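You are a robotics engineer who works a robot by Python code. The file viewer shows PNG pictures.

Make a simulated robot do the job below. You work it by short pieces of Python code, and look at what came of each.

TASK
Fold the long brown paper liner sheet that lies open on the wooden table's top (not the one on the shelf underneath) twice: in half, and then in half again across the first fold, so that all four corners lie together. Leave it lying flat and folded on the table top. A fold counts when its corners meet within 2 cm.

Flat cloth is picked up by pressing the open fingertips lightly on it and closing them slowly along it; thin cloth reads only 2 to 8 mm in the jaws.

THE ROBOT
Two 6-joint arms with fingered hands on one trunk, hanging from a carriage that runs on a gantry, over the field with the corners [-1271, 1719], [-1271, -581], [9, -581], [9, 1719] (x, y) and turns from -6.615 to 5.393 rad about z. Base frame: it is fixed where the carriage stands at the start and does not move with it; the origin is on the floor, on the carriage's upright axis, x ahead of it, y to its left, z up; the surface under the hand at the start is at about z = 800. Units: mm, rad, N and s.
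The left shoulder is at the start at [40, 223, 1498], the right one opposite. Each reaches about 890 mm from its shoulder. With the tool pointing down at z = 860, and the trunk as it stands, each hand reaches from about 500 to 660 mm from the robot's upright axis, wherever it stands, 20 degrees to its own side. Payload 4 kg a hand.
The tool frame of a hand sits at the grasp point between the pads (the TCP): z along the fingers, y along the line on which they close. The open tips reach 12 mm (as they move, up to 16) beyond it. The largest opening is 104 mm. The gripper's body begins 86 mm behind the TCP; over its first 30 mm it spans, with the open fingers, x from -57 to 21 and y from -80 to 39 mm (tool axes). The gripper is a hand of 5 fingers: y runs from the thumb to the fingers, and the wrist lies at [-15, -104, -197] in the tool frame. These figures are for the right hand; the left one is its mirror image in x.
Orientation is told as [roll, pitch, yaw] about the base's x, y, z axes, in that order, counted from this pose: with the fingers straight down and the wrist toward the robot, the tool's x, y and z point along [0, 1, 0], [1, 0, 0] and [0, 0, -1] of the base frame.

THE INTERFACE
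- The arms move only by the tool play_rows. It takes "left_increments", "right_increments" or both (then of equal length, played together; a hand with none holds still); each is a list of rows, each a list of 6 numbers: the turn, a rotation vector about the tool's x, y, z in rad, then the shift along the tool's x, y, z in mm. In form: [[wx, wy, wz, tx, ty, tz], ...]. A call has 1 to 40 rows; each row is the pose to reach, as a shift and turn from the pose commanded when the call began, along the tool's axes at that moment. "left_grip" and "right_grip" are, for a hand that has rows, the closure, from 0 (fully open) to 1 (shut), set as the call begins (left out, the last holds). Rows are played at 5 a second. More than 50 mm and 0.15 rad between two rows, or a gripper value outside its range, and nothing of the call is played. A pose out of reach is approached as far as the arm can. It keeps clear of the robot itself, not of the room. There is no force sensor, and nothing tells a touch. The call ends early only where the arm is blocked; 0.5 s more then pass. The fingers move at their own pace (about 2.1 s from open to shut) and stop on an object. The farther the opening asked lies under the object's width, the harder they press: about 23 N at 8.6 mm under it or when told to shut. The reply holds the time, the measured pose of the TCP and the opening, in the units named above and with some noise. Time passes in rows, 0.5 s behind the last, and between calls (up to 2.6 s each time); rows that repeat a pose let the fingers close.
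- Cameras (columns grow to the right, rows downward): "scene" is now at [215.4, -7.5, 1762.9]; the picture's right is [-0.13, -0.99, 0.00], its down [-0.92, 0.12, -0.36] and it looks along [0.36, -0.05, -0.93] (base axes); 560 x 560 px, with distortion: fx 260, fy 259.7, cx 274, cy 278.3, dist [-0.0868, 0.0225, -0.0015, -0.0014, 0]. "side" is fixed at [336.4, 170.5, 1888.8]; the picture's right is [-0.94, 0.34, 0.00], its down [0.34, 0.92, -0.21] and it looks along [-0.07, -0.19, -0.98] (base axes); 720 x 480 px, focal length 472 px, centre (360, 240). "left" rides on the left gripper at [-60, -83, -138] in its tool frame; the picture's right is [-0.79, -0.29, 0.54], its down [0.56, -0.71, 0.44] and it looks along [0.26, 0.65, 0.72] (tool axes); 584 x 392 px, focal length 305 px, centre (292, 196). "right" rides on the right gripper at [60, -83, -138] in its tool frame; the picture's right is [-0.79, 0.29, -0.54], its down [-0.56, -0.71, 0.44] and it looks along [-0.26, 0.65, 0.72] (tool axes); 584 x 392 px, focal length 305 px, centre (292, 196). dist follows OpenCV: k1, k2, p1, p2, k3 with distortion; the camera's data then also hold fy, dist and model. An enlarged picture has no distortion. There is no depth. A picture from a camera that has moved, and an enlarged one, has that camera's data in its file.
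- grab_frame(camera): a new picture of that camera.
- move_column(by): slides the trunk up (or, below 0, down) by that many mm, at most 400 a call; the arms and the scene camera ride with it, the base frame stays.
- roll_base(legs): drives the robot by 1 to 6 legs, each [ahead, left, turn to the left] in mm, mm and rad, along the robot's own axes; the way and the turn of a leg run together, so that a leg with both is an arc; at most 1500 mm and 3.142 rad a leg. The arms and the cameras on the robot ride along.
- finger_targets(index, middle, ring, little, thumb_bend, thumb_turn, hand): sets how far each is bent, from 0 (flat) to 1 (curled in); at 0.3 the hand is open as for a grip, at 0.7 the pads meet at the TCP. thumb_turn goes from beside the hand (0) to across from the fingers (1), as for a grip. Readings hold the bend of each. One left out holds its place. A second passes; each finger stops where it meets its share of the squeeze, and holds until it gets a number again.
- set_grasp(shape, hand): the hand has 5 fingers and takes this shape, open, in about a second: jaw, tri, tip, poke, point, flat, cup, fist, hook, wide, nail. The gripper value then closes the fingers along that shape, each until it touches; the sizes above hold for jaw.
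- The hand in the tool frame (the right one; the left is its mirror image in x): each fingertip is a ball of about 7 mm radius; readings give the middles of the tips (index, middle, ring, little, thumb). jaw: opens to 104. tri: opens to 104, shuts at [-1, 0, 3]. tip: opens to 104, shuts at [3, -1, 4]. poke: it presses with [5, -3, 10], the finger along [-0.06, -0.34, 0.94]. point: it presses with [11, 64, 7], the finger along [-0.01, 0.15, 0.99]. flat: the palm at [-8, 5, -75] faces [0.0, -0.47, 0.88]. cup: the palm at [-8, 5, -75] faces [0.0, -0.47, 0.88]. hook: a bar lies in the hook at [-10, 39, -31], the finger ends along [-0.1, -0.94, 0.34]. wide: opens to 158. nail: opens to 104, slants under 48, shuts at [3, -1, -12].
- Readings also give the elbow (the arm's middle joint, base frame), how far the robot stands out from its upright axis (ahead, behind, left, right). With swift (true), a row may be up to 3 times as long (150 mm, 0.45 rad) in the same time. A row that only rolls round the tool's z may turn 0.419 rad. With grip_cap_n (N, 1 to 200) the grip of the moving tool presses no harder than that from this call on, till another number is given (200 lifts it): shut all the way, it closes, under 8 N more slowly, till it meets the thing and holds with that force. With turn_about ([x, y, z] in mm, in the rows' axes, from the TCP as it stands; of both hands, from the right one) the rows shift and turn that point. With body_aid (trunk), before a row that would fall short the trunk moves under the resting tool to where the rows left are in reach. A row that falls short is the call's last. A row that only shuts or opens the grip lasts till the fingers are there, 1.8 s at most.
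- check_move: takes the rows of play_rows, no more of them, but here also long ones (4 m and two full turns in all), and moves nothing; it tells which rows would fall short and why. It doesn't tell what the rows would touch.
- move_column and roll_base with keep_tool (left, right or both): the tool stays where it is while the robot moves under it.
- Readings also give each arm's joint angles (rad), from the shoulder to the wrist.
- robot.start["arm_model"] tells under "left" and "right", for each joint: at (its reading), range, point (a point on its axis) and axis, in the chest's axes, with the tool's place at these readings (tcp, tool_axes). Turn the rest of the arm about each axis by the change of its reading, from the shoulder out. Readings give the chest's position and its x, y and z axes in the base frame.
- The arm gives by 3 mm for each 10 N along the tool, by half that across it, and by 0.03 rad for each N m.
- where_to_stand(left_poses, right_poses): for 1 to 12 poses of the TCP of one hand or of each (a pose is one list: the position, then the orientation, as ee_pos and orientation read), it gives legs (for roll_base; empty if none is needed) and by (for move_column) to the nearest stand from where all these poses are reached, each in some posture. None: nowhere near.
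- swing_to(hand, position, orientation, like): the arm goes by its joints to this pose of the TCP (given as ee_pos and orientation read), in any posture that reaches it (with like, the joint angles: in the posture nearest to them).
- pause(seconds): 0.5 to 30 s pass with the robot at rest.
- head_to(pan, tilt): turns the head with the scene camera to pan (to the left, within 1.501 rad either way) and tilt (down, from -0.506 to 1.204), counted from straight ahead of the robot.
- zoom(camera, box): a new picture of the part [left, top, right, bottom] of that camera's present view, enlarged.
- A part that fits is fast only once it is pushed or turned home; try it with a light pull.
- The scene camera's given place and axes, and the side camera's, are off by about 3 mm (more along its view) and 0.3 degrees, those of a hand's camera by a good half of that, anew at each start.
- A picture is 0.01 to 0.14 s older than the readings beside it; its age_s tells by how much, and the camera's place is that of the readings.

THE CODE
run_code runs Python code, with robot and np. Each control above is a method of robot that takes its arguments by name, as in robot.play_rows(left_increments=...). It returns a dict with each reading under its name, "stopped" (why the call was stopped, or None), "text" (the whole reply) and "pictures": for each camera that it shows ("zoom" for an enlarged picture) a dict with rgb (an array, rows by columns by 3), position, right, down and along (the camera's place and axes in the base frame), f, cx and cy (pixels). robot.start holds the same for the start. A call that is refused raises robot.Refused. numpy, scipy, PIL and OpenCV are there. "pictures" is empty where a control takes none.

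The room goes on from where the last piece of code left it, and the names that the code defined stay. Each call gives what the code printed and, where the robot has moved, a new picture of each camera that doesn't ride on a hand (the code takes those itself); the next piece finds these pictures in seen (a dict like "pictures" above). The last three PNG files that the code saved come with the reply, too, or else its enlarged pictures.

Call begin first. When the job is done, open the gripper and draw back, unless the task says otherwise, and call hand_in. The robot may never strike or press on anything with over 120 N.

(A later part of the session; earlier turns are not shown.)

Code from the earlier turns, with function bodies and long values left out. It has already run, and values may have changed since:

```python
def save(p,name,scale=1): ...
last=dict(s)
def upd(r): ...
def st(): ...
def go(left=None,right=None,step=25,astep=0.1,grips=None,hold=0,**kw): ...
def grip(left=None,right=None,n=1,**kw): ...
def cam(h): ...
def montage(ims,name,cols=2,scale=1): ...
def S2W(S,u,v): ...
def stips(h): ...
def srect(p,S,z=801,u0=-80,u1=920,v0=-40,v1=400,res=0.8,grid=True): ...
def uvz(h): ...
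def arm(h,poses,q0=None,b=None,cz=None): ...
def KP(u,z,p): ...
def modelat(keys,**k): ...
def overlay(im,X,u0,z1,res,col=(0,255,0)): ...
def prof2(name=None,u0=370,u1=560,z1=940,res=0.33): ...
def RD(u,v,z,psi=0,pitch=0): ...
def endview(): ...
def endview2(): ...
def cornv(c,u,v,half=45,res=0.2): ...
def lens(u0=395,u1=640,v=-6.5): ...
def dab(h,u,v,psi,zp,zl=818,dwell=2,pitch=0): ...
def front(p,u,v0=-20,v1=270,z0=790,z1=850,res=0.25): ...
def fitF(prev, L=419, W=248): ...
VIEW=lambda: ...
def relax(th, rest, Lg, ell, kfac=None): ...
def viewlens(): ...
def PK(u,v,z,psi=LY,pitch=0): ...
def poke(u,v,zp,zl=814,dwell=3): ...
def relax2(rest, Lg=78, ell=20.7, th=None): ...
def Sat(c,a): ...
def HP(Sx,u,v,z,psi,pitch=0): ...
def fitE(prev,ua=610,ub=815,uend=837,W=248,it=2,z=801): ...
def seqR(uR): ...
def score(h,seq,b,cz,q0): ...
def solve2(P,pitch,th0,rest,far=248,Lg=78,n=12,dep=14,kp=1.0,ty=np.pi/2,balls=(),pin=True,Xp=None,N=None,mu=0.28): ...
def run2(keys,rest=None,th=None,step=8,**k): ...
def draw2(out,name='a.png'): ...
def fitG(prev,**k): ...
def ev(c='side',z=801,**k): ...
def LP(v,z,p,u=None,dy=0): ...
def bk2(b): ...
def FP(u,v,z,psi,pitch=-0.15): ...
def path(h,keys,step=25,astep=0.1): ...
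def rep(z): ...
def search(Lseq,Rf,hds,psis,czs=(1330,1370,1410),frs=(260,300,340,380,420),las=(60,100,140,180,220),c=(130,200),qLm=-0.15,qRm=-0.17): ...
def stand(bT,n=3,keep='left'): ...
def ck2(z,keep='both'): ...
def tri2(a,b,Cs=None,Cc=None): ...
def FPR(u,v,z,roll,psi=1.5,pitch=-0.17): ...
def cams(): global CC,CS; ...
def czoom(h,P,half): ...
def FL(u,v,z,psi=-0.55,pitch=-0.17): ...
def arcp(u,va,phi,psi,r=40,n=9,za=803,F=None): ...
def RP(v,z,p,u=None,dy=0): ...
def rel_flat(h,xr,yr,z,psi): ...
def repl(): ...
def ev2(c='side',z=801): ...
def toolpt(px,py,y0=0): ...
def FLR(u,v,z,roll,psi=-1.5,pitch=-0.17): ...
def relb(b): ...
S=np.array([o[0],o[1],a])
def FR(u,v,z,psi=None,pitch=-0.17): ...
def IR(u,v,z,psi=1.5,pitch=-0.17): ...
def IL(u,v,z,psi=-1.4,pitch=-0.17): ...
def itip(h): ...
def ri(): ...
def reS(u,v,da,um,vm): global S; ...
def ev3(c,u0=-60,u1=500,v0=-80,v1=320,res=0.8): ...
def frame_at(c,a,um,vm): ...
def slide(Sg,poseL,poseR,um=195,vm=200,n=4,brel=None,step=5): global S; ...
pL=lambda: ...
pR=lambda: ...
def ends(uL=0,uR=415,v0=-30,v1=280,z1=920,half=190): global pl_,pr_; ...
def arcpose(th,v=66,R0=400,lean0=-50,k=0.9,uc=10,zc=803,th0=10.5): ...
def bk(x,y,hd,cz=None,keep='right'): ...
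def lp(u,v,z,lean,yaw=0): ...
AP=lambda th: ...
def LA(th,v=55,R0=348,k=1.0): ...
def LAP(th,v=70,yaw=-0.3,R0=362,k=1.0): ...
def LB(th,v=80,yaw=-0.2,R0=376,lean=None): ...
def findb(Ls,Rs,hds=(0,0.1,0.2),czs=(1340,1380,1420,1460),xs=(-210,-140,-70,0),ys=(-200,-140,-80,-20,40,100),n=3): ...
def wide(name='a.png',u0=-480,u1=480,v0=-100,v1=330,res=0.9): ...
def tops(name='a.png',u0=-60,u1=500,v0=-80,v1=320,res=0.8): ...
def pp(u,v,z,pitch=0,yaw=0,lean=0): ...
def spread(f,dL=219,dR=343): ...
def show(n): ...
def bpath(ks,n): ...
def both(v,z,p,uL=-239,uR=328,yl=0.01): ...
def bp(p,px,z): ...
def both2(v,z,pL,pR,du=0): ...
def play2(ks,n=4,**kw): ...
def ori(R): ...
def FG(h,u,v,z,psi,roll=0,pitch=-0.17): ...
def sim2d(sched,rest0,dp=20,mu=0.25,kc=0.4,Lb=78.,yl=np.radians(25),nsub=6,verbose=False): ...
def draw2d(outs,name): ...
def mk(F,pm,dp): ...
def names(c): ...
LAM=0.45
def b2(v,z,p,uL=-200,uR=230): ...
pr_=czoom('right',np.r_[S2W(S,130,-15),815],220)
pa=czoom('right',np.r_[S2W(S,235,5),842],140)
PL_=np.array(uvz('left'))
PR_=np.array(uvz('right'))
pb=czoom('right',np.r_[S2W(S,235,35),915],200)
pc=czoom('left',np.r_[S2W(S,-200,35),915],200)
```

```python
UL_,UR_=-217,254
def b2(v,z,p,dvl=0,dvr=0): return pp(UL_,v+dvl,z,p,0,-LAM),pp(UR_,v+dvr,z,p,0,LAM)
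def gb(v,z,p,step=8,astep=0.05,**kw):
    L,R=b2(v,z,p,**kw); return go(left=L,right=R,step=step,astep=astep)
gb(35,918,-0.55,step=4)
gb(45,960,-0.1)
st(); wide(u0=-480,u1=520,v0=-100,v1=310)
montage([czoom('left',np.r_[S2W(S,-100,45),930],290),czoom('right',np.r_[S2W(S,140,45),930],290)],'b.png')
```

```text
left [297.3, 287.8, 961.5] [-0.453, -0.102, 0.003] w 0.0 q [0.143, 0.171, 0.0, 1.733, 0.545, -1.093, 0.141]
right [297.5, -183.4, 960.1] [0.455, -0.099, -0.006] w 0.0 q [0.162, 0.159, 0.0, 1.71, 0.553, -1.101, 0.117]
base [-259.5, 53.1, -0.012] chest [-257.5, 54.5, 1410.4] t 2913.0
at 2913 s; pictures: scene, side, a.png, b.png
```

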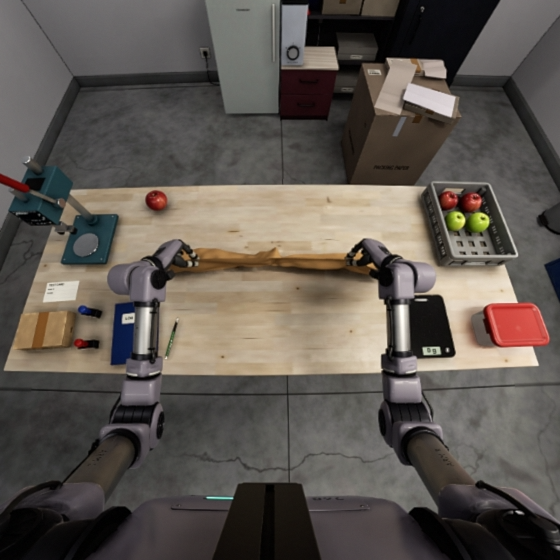

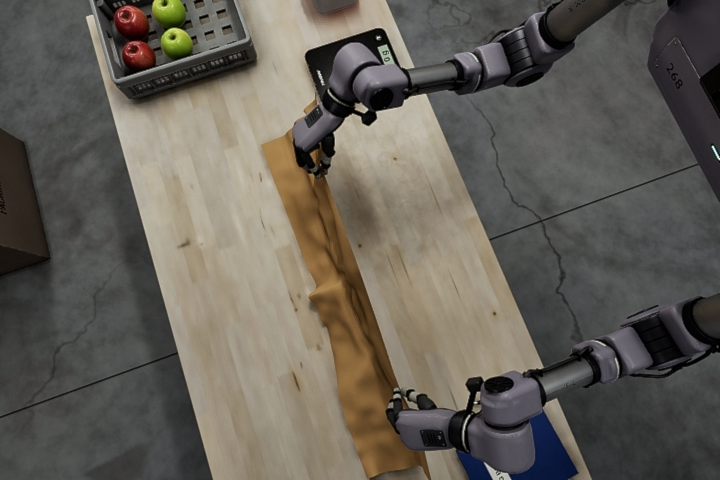

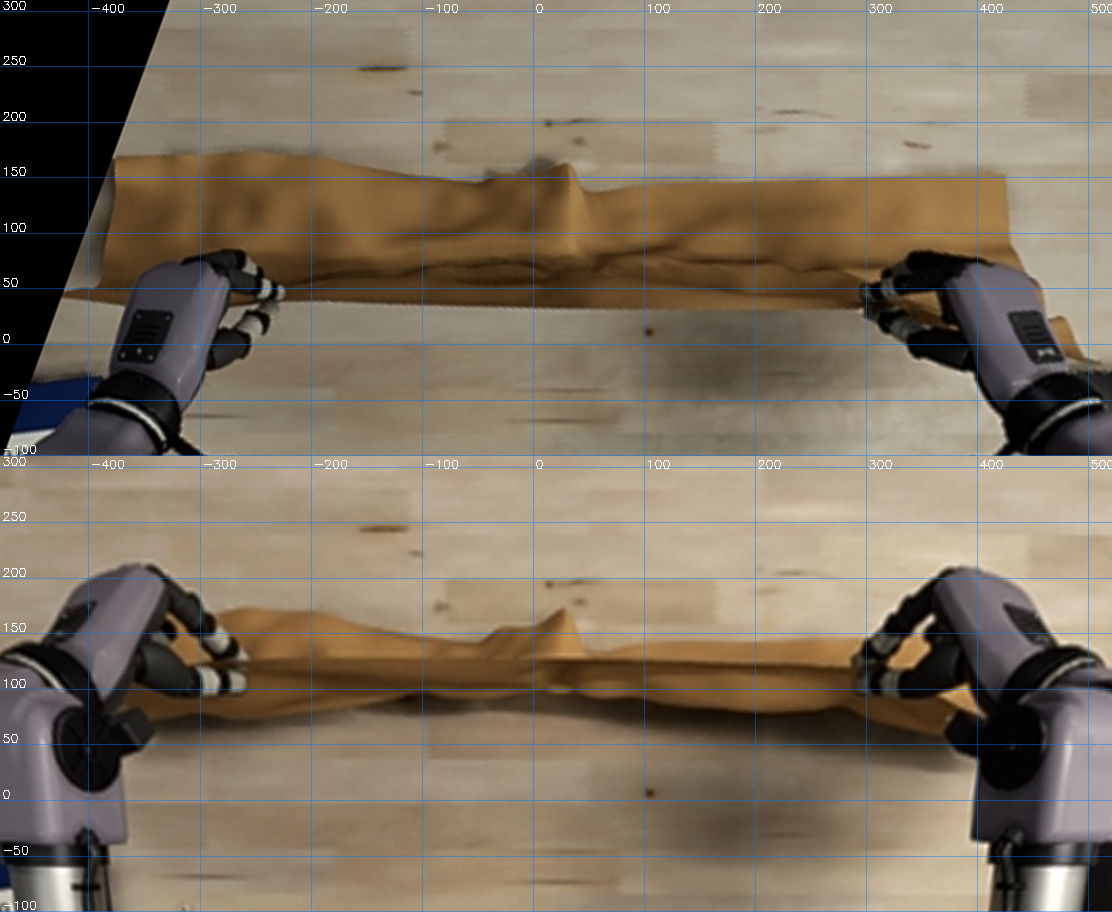

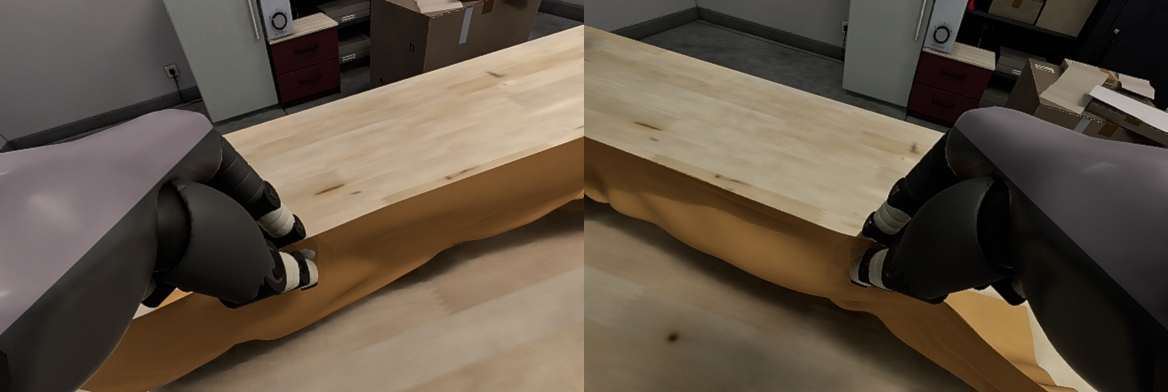

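```python
ck2(1480,'both')
bk(-150,52,0,None,'both')
gb(50,965,0.35)
ck2(1540,'both')
gb(60,962,0.8)
st(); wide(u0=-480,u1=520,v0=-100,v1=310)
montage([czoom('left',np.r_[S2W(S,-100,45),900],290),czoom('right',np.r_[S2W(S,140,45),900],290)],'b.png')
```

```text
col None 1476.0 [-217.3   46.5  961.7] [254.7  45.1 959.8]
[-146.3, 53.3, 0.007] None [254.   47.  959.6] [-215.8   47.6  960.4]
col None 1539.3 [-216.4   49.7  965.4] [253.3  50.2 965.8]
left [311.8, 286.8, 961.7] [-0.46, 0.805, -0.005] w 0.0 q [0.435, 0.098, 0.0, 1.021, 0.445, -1.583, 0.234]
right [310.9, -184.7, 960.4] [0.448, 0.801, -0.003] w 0.0 q [0.428, 0.105, 0.0, 1.03, 0.443, -1.58, 0.232]
base [-146.3, 53.3, 0.007] chest [-146.2, 52.4, 1539.3] t 2930.1
at 2930 s; pictures: scene, side, a.png, b.png
```

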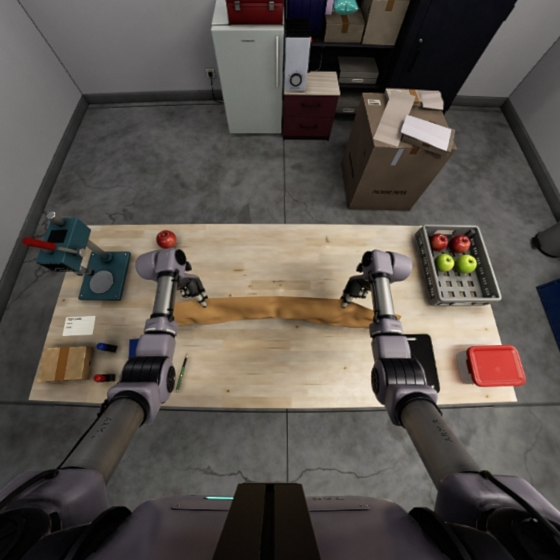

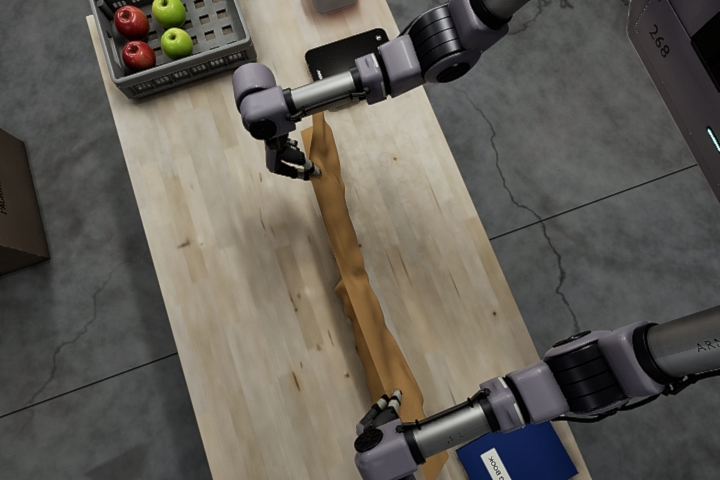

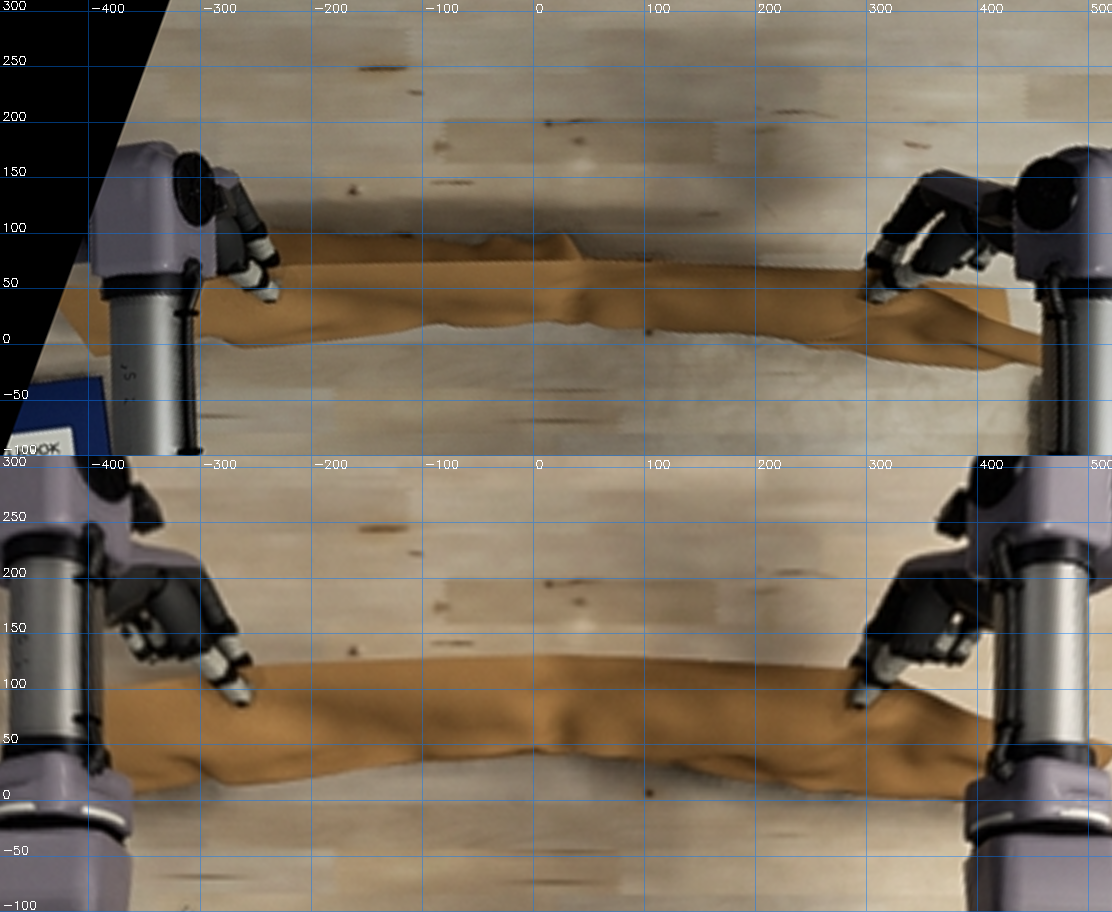

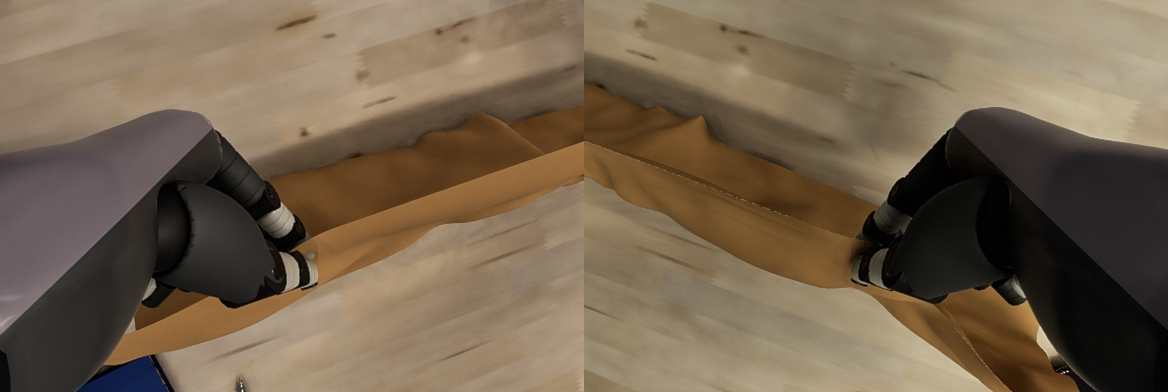

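```python
bk(-35,52,0,None,'both')
ck2(1515,'both')
print(np.round(arm('left',[b2(75,945,1.0)[0],b2(95,925,1.12)[0]]),2))
gb(75,945,1.0); gb(95,925,1.12)
st(); wide(u0=-480,u1=520,v0=-100,v1=310)
montage([czoom('left',np.r_[S2W(S,-200,75),880],290),czoom('right',np.r_[S2W(S,240,75),880],290)],'b.png')
```

```text
[-38.0, 51.5, -0.004] None [254.5  58.5 960.3] [-216.7   58.5  961.5]
col None 1515.1 [-216.4   59.2  962.9] [253.9  58.4 960.3]
[[ 0.    0.36  0.18  0.23  0.12  0.    1.3   0.48 -1.83  0.35]
 [ 0.    0.23  0.24  0.42  0.1   0.    0.91  0.43 -1.77  0.29]]
left [347.0, 286.0, 925.4] [-0.463, 1.124, -0.007] w 0.0 q [0.417, 0.103, 0.0, 0.916, 0.44, -1.77, 0.297]
right [347.3, -183.7, 927.0] [0.459, 1.114, 0.004] w 0.0 q [0.417, 0.091, 0.0, 0.927, 0.428, -1.772, 0.297]
base [-38.0, 51.5, -0.004] chest [-37.3, 50.8, 1515.1] t 2940.4
at 2941 s; pictures: scene, side, a.png, b.png
```

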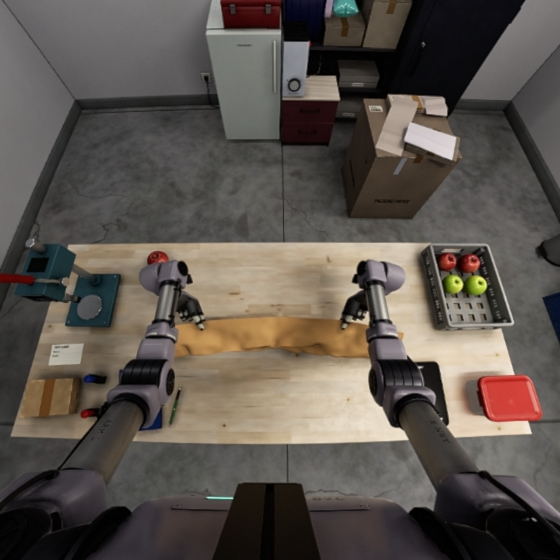

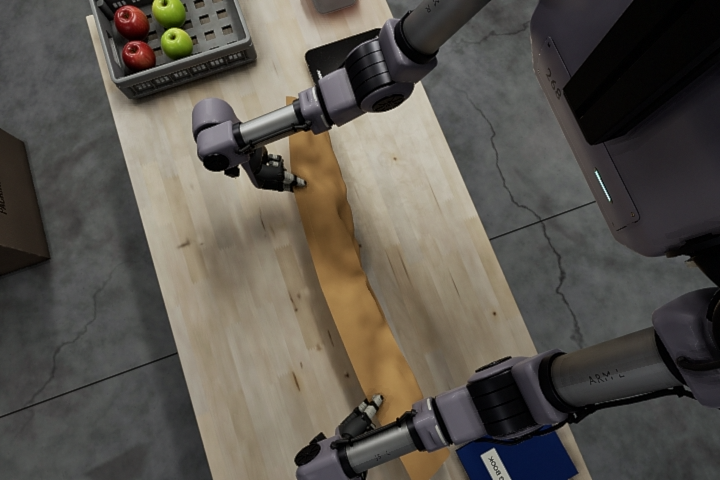

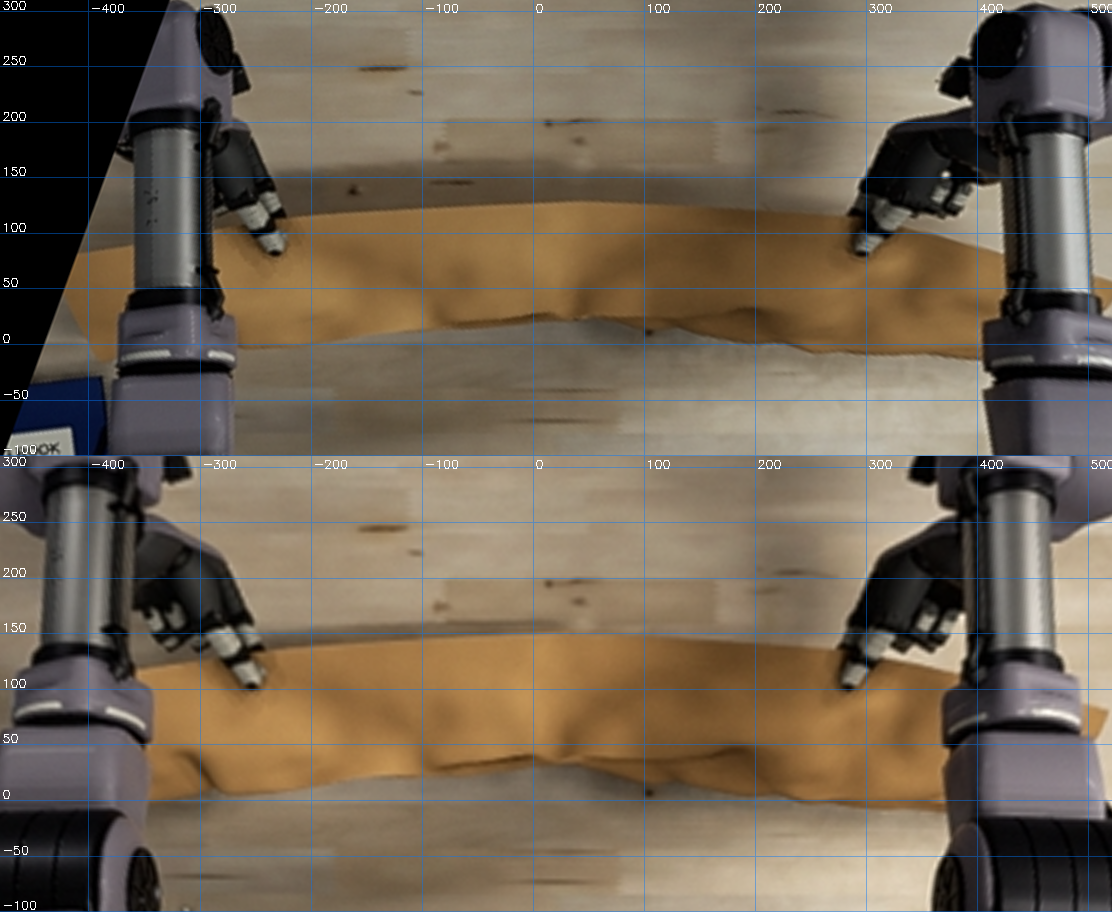

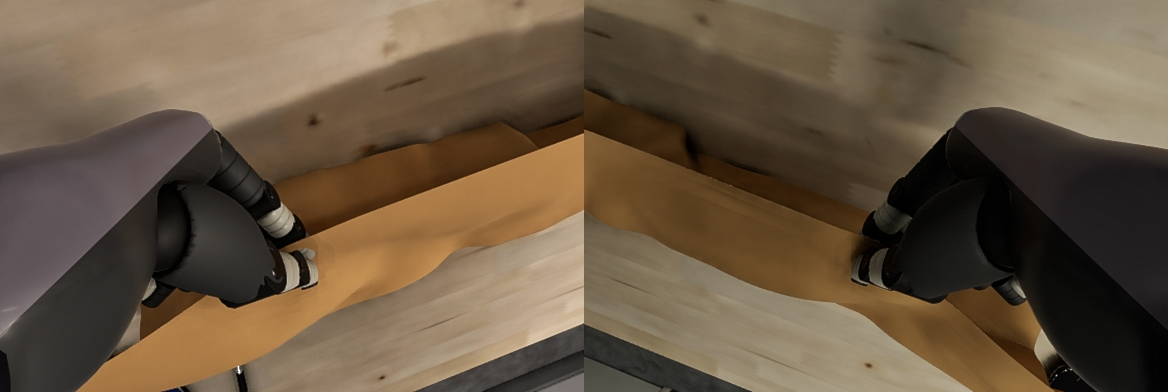

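```python
def hv(name='b.png',u0=-420,u1=460,v0=-60,v1=200,z=804):
    ims=[srect(cam(h),S,z=z,u0=u0,u1=u1,v0=v0,v1=v1,res=0.8) for h in ('left','right')]
    montage(ims,name,cols=1)
hv()
```

```text
at 2941 s; pictures: b.png
```

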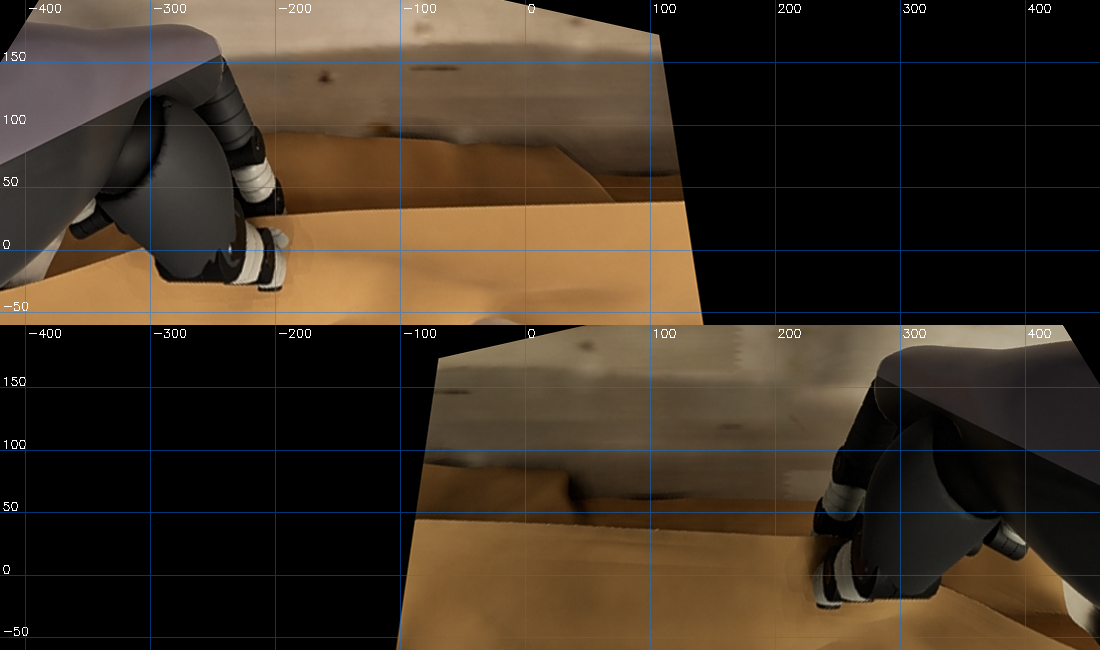

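```python
def gb2(vl,vr,z,p,step=6,astep=0.05,zr=None,pr=None,yaw=None):
    yw=np.arctan2(vr-vl,UR_-UL_) if yaw is None else yaw
    return go(left=pp(UL_,vl,z,p,yw,-LAM),right=pp(UR_,vr,z if zr is None else zr,p if pr is None else pr,yw,LAM),step=step,astep=astep)
gb2(80,52,922,1.12)
gb2(80,52,902,1.15)
st(); hv(); wide(u0=-480,u1=520,v0=-100,v1=200)
```

```text
left [331.2, 285.5, 903.2] [-0.464, 1.149, -0.071] w 0.0 q [0.443, 0.084, 0.0, 0.784, 0.391, -1.709, 0.213]
right [303.8, -184.3, 903.3] [0.457, 1.155, -0.059] w 0.0 q [0.298, 0.108, 0.0, 1.011, 0.471, -1.756, 0.353]
base [-38.0, 51.5, -0.004] chest [-37.4, 50.8, 1515.1] t 2944.0
at 2944 s; pictures: scene, side, b.png, a.png
```

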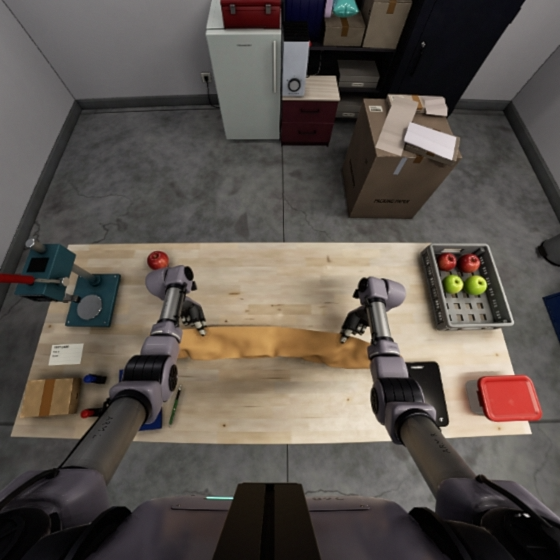

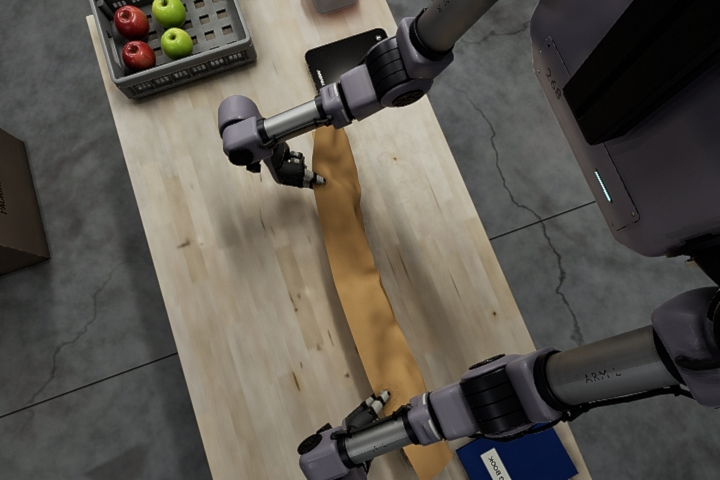

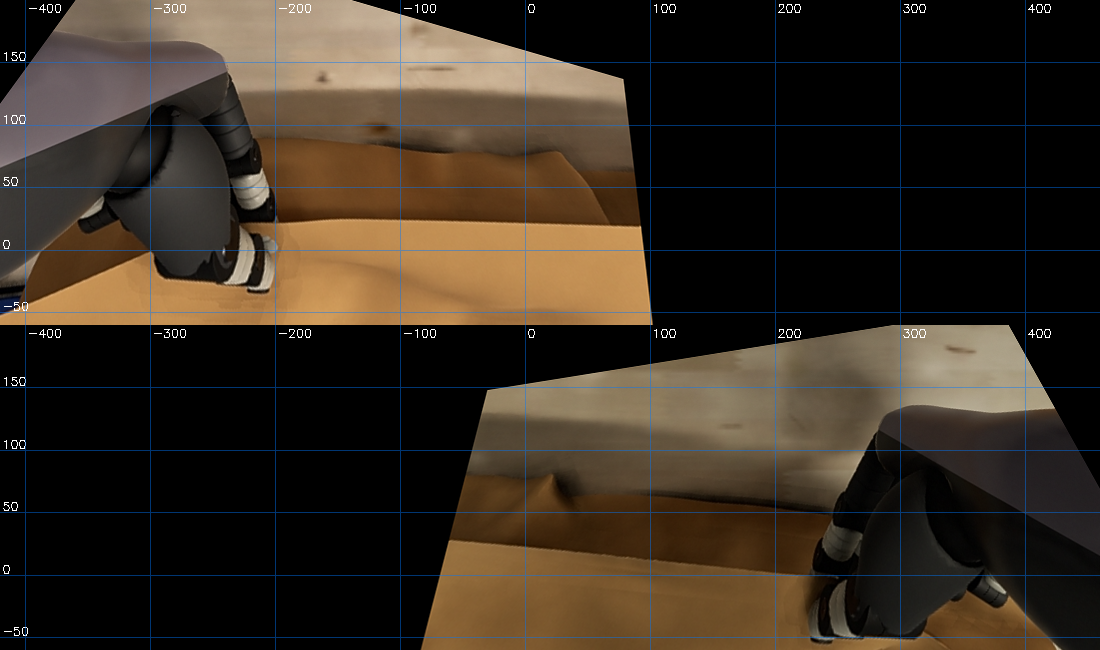

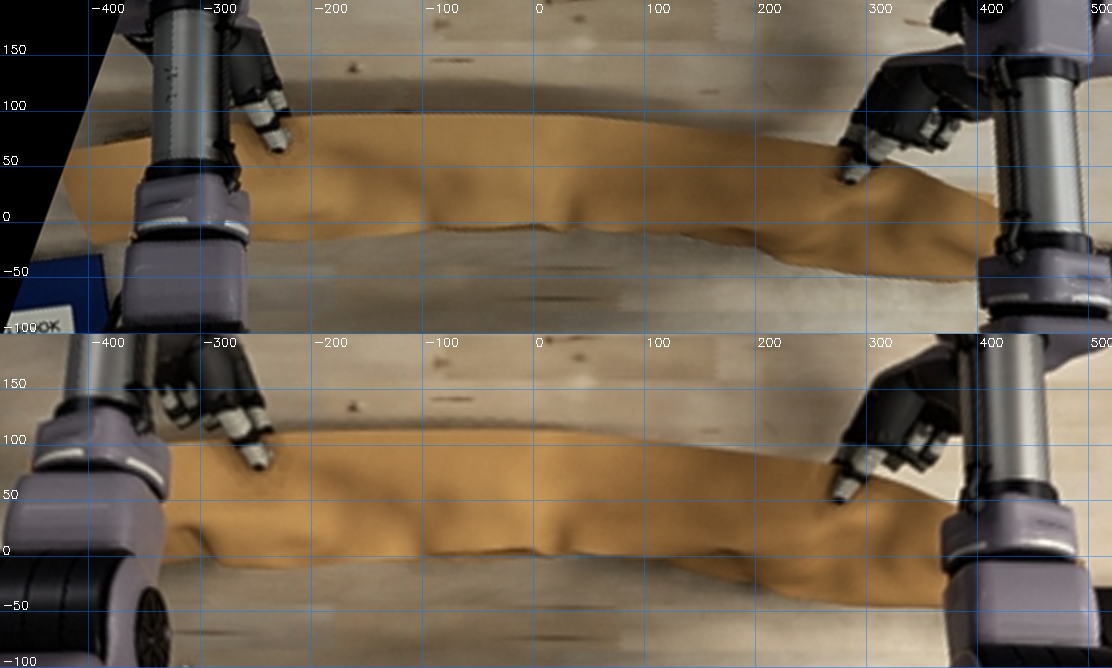

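```python
ck2(1470,'both')
gb2(76,38,888,1.15)
gb2(76,38,870,1.15)
st(); hv(); wide(u0=-480,u1=520,v0=-100,v1=200)
```

```text
col None 1470.4 [-216.1   78.7  901.6] [254.5  52.  902.8]
left [326.8, 287.2, 870.3] [-0.451, 1.154, -0.08] w 0.0 q [0.407, 0.082, 0.0, 0.881, 0.38, -1.777, 0.227]
right [292.1, -183.6, 869.9] [0.452, 1.152, -0.074] w 0.0 q [0.225, 0.119, 0.0, 1.157, 0.496, -1.813, 0.398]
base [-38.0, 51.5, -0.004] chest [-35.7, 50.9, 1470.4] t 2949.5
at 2950 s; pictures: scene, side, b.png, a.png
```

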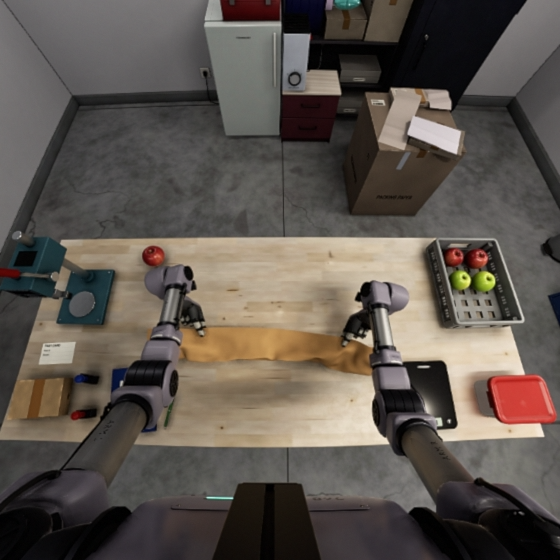

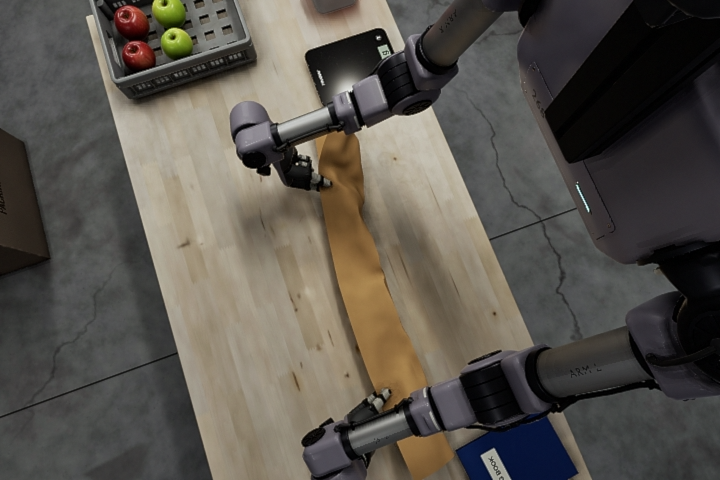

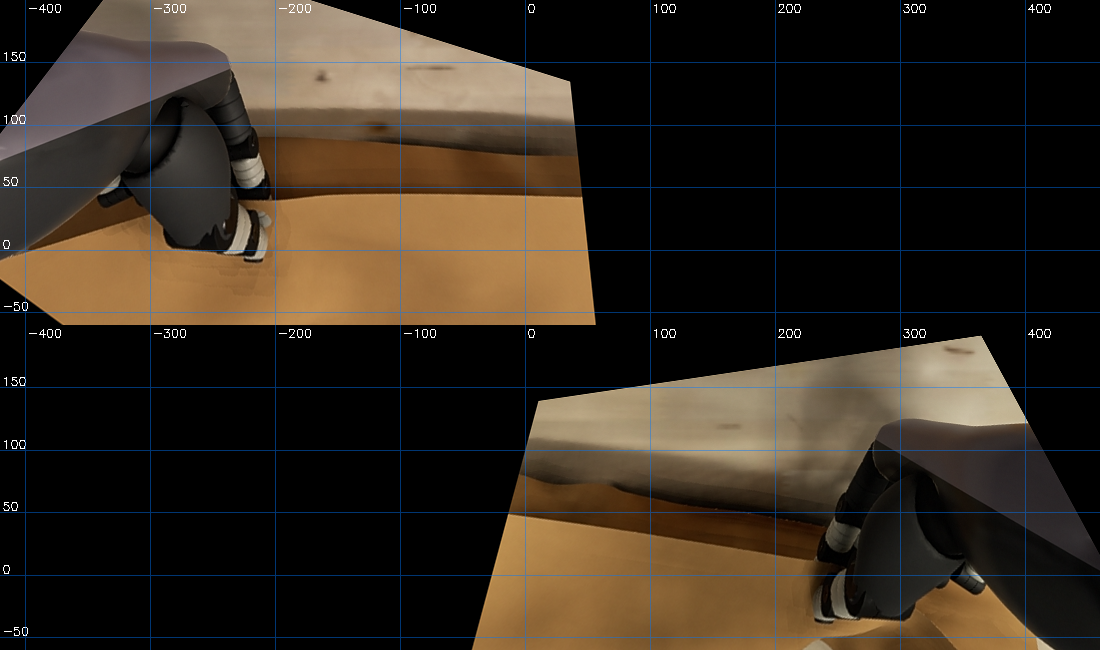

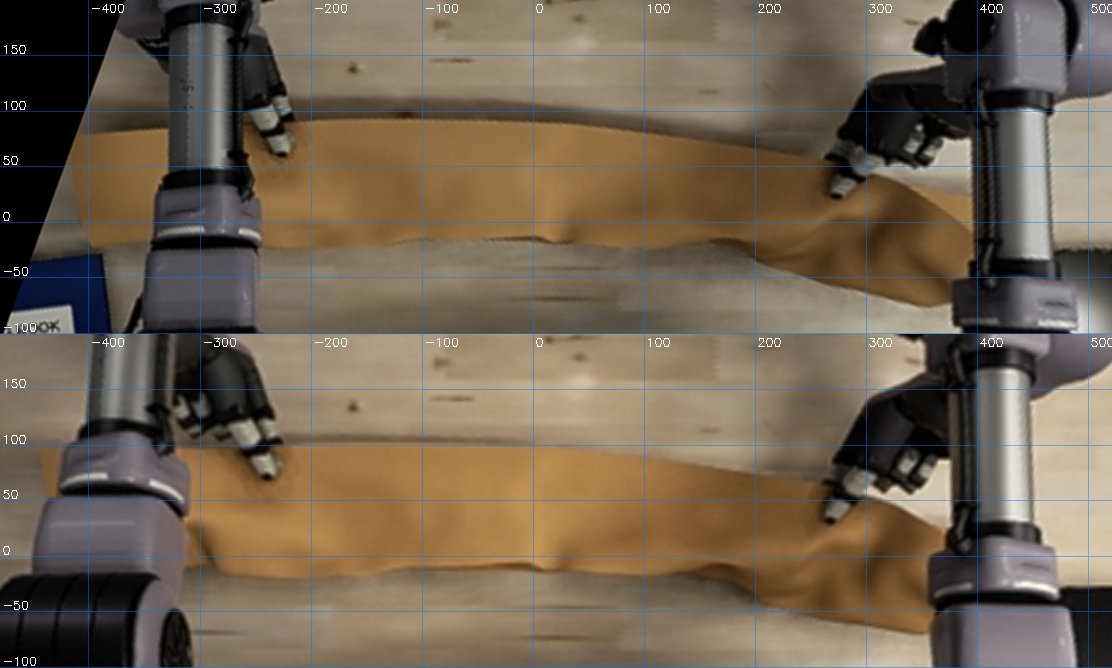

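```python
ck2(1440,'both')
gb2(76,22,858,1.15,yaw=-0.06)
gb2(76,20,842,1.1,yaw=-0.06)
st(); hv(); wide(u0=-480,u1=520,v0=-130,v1=170)
```

```text
col None 1440.8 [-216.8   75.4  870. ] [253.2  40.2 869.8]
left [328.7, 287.3, 842.3] [-0.457, 1.102, -0.064] w 0.0 q [0.353, 0.093, 0.0, 0.995, 0.412, -1.777, 0.25]
right [273.6, -184.6, 842.0] [0.452, 1.104, -0.064] w 0.0 q [0.126, 0.127, 0.0, 1.311, 0.506, -1.819, 0.405]
base [-38.0, 51.5, -0.004] chest [-35.7, 50.4, 1440.8] t 2955.2
at 2956 s; pictures: scene, side, b.png, a.png
```

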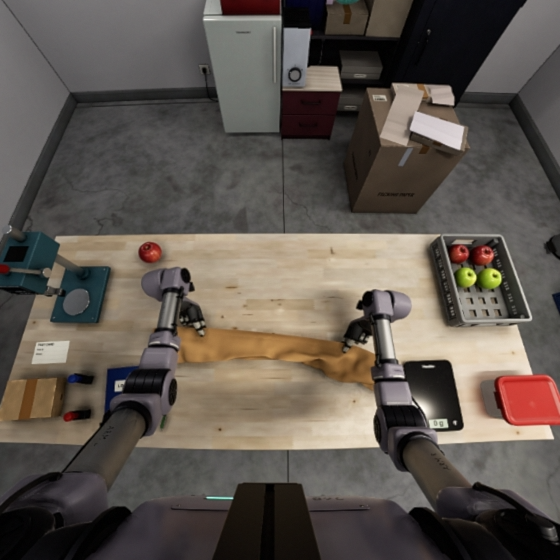

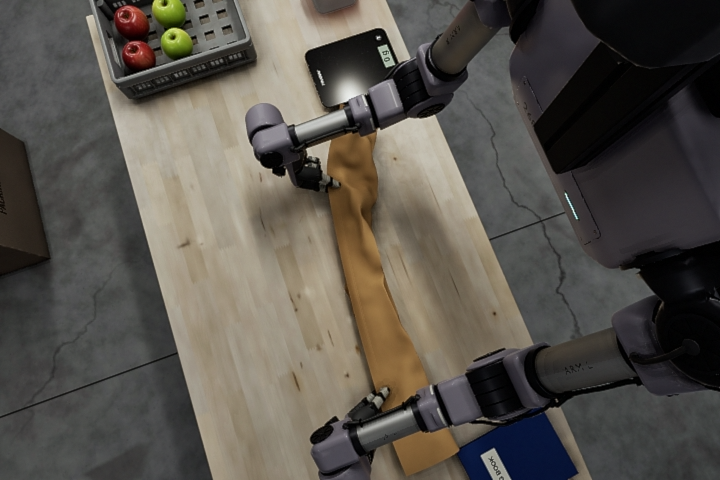

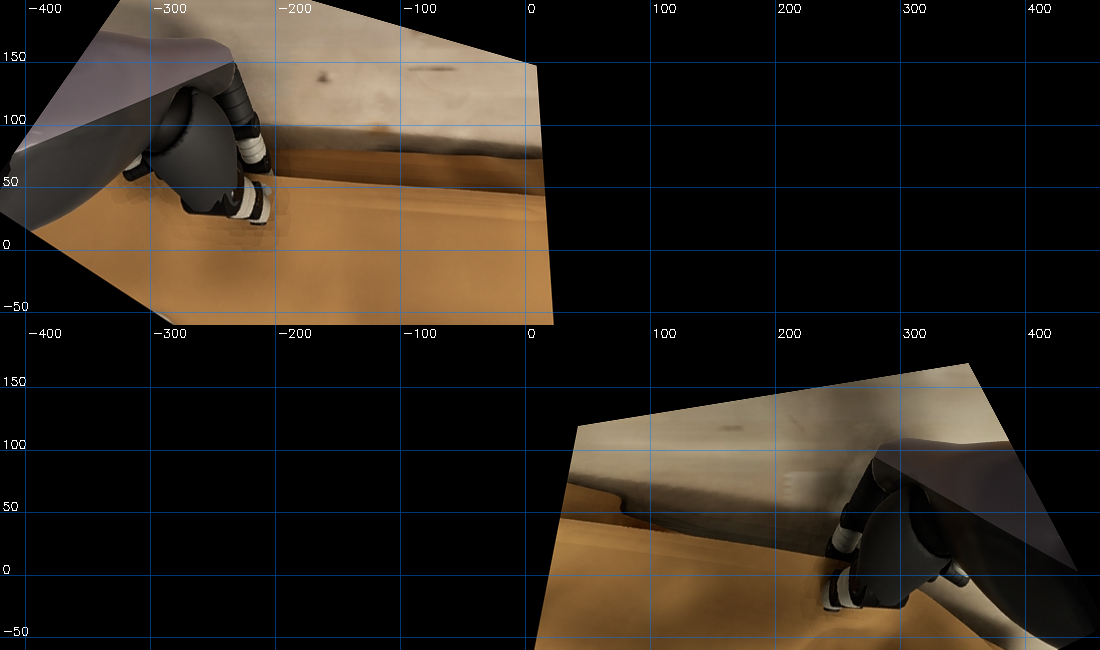

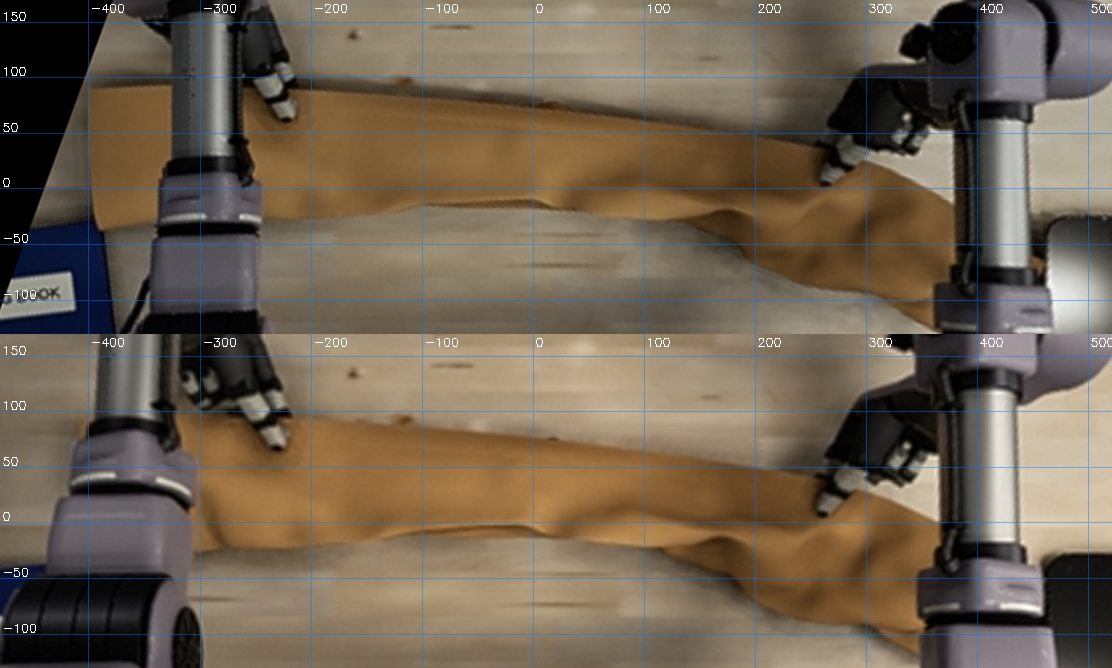

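```python
go(left=pp(UL_,70,826,0.98,-0.06,-LAM),right=pp(UR_,30,850,1.1,-0.06,LAM),step=4,astep=0.04)
go(left=pp(UL_,67,814,0.88,-0.06,-LAM),step=3,astep=0.03,hold=2)
print(stips('left'),last['left_ee_pos'])
upd(robot.pause(seconds=8))
hv(); wide(u0=-480,u1=520,v0=-130,v1=170)
```

```text
[[-210.0, 71.0, 816.0], [-224.0, 66.0, 812.0], [-267.0, 106.0, 853.0], [-284.0, 104.0, 853.0], [-214.0, 60.0, 824.0]] [322.3, 286.4, 818.8]
at 2966 s; pictures: scene, side, b.png, a.png
```

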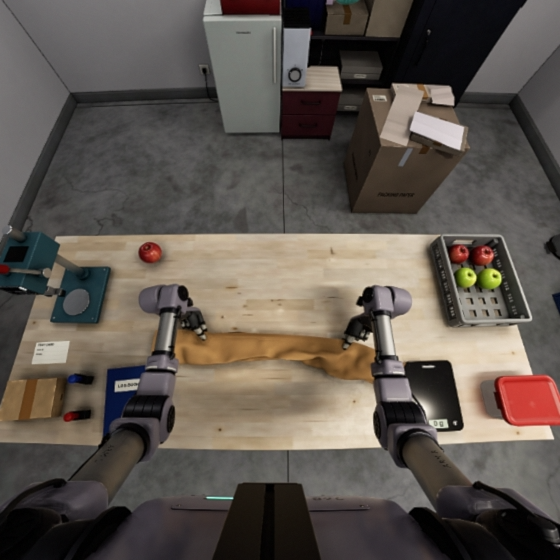

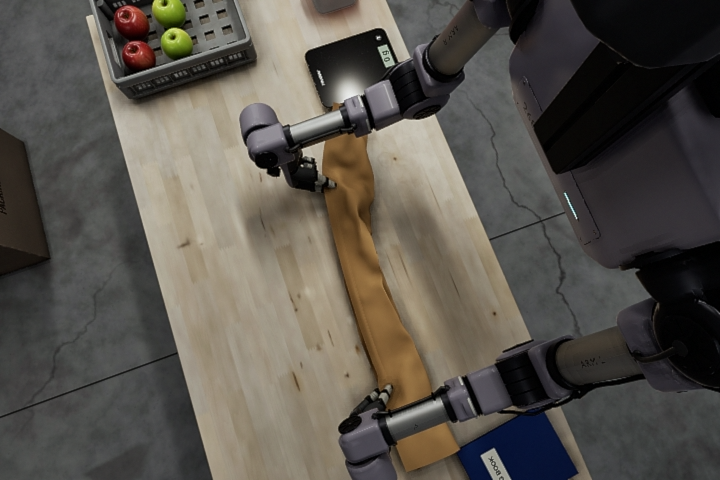

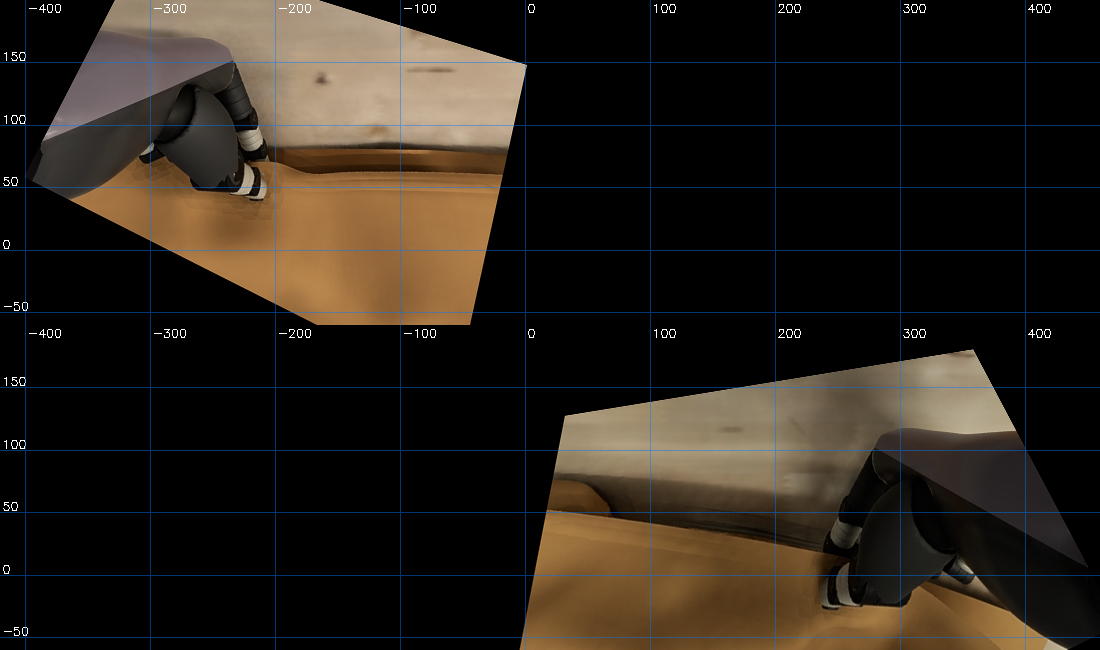

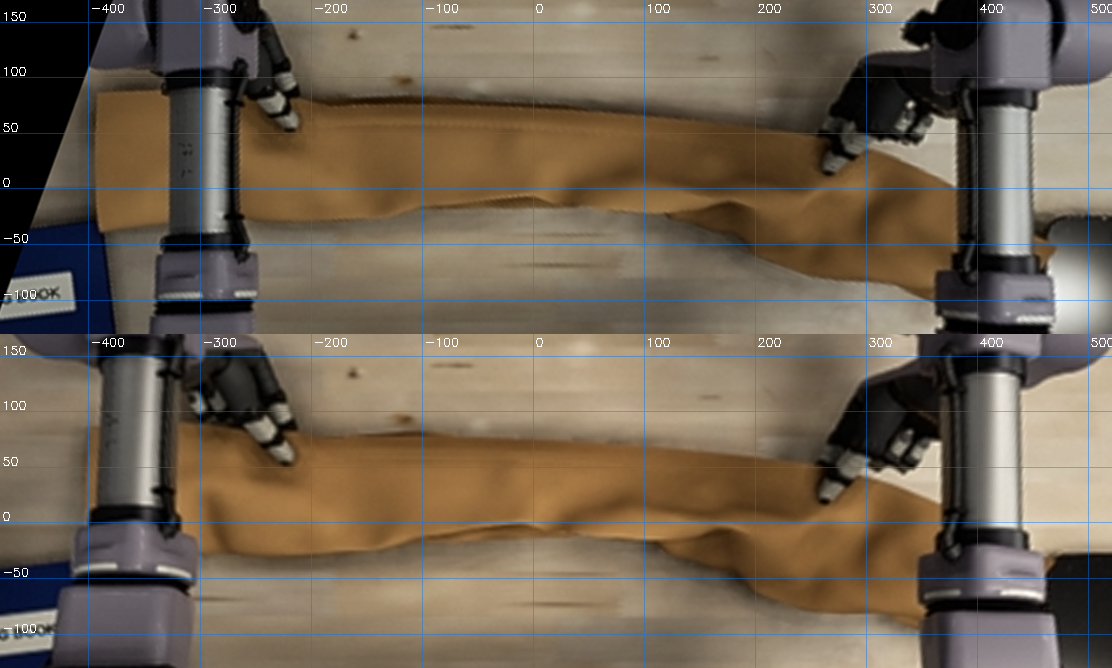

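```python
go(left=pp(UL_,68,824,0.92,-0.06,-LAM),step=3)
upd(robot.finger_targets(thumb_bend=0.45,hand='left')); print(last['left_bend'],stips('left'))
go(left=pp(UL_,105,826,0.92,-0.06,-LAM),step=6)
go(left=pp(UL_,130,880,0.7,-0.06,-LAM),step=15)
wide(u0=-480,u1=520,v0=-130,v1=170); pl_=czoom('left',np.r_[S2W(S,-200,60),815],290); save(pl_,'b.png')
```

```text
[0.73, 0.73, 1.0, 1.0, 0.7, 1.0] [[-214.0, 66.0, 829.0], [-228.0, 63.0, 826.0], [-269.0, 106.0, 858.0], [-287.0, 104.0, 859.0], [-223.0, 46.0, 845.0]]
at 2973 s; pictures: scene, side, a.png, b.png
```

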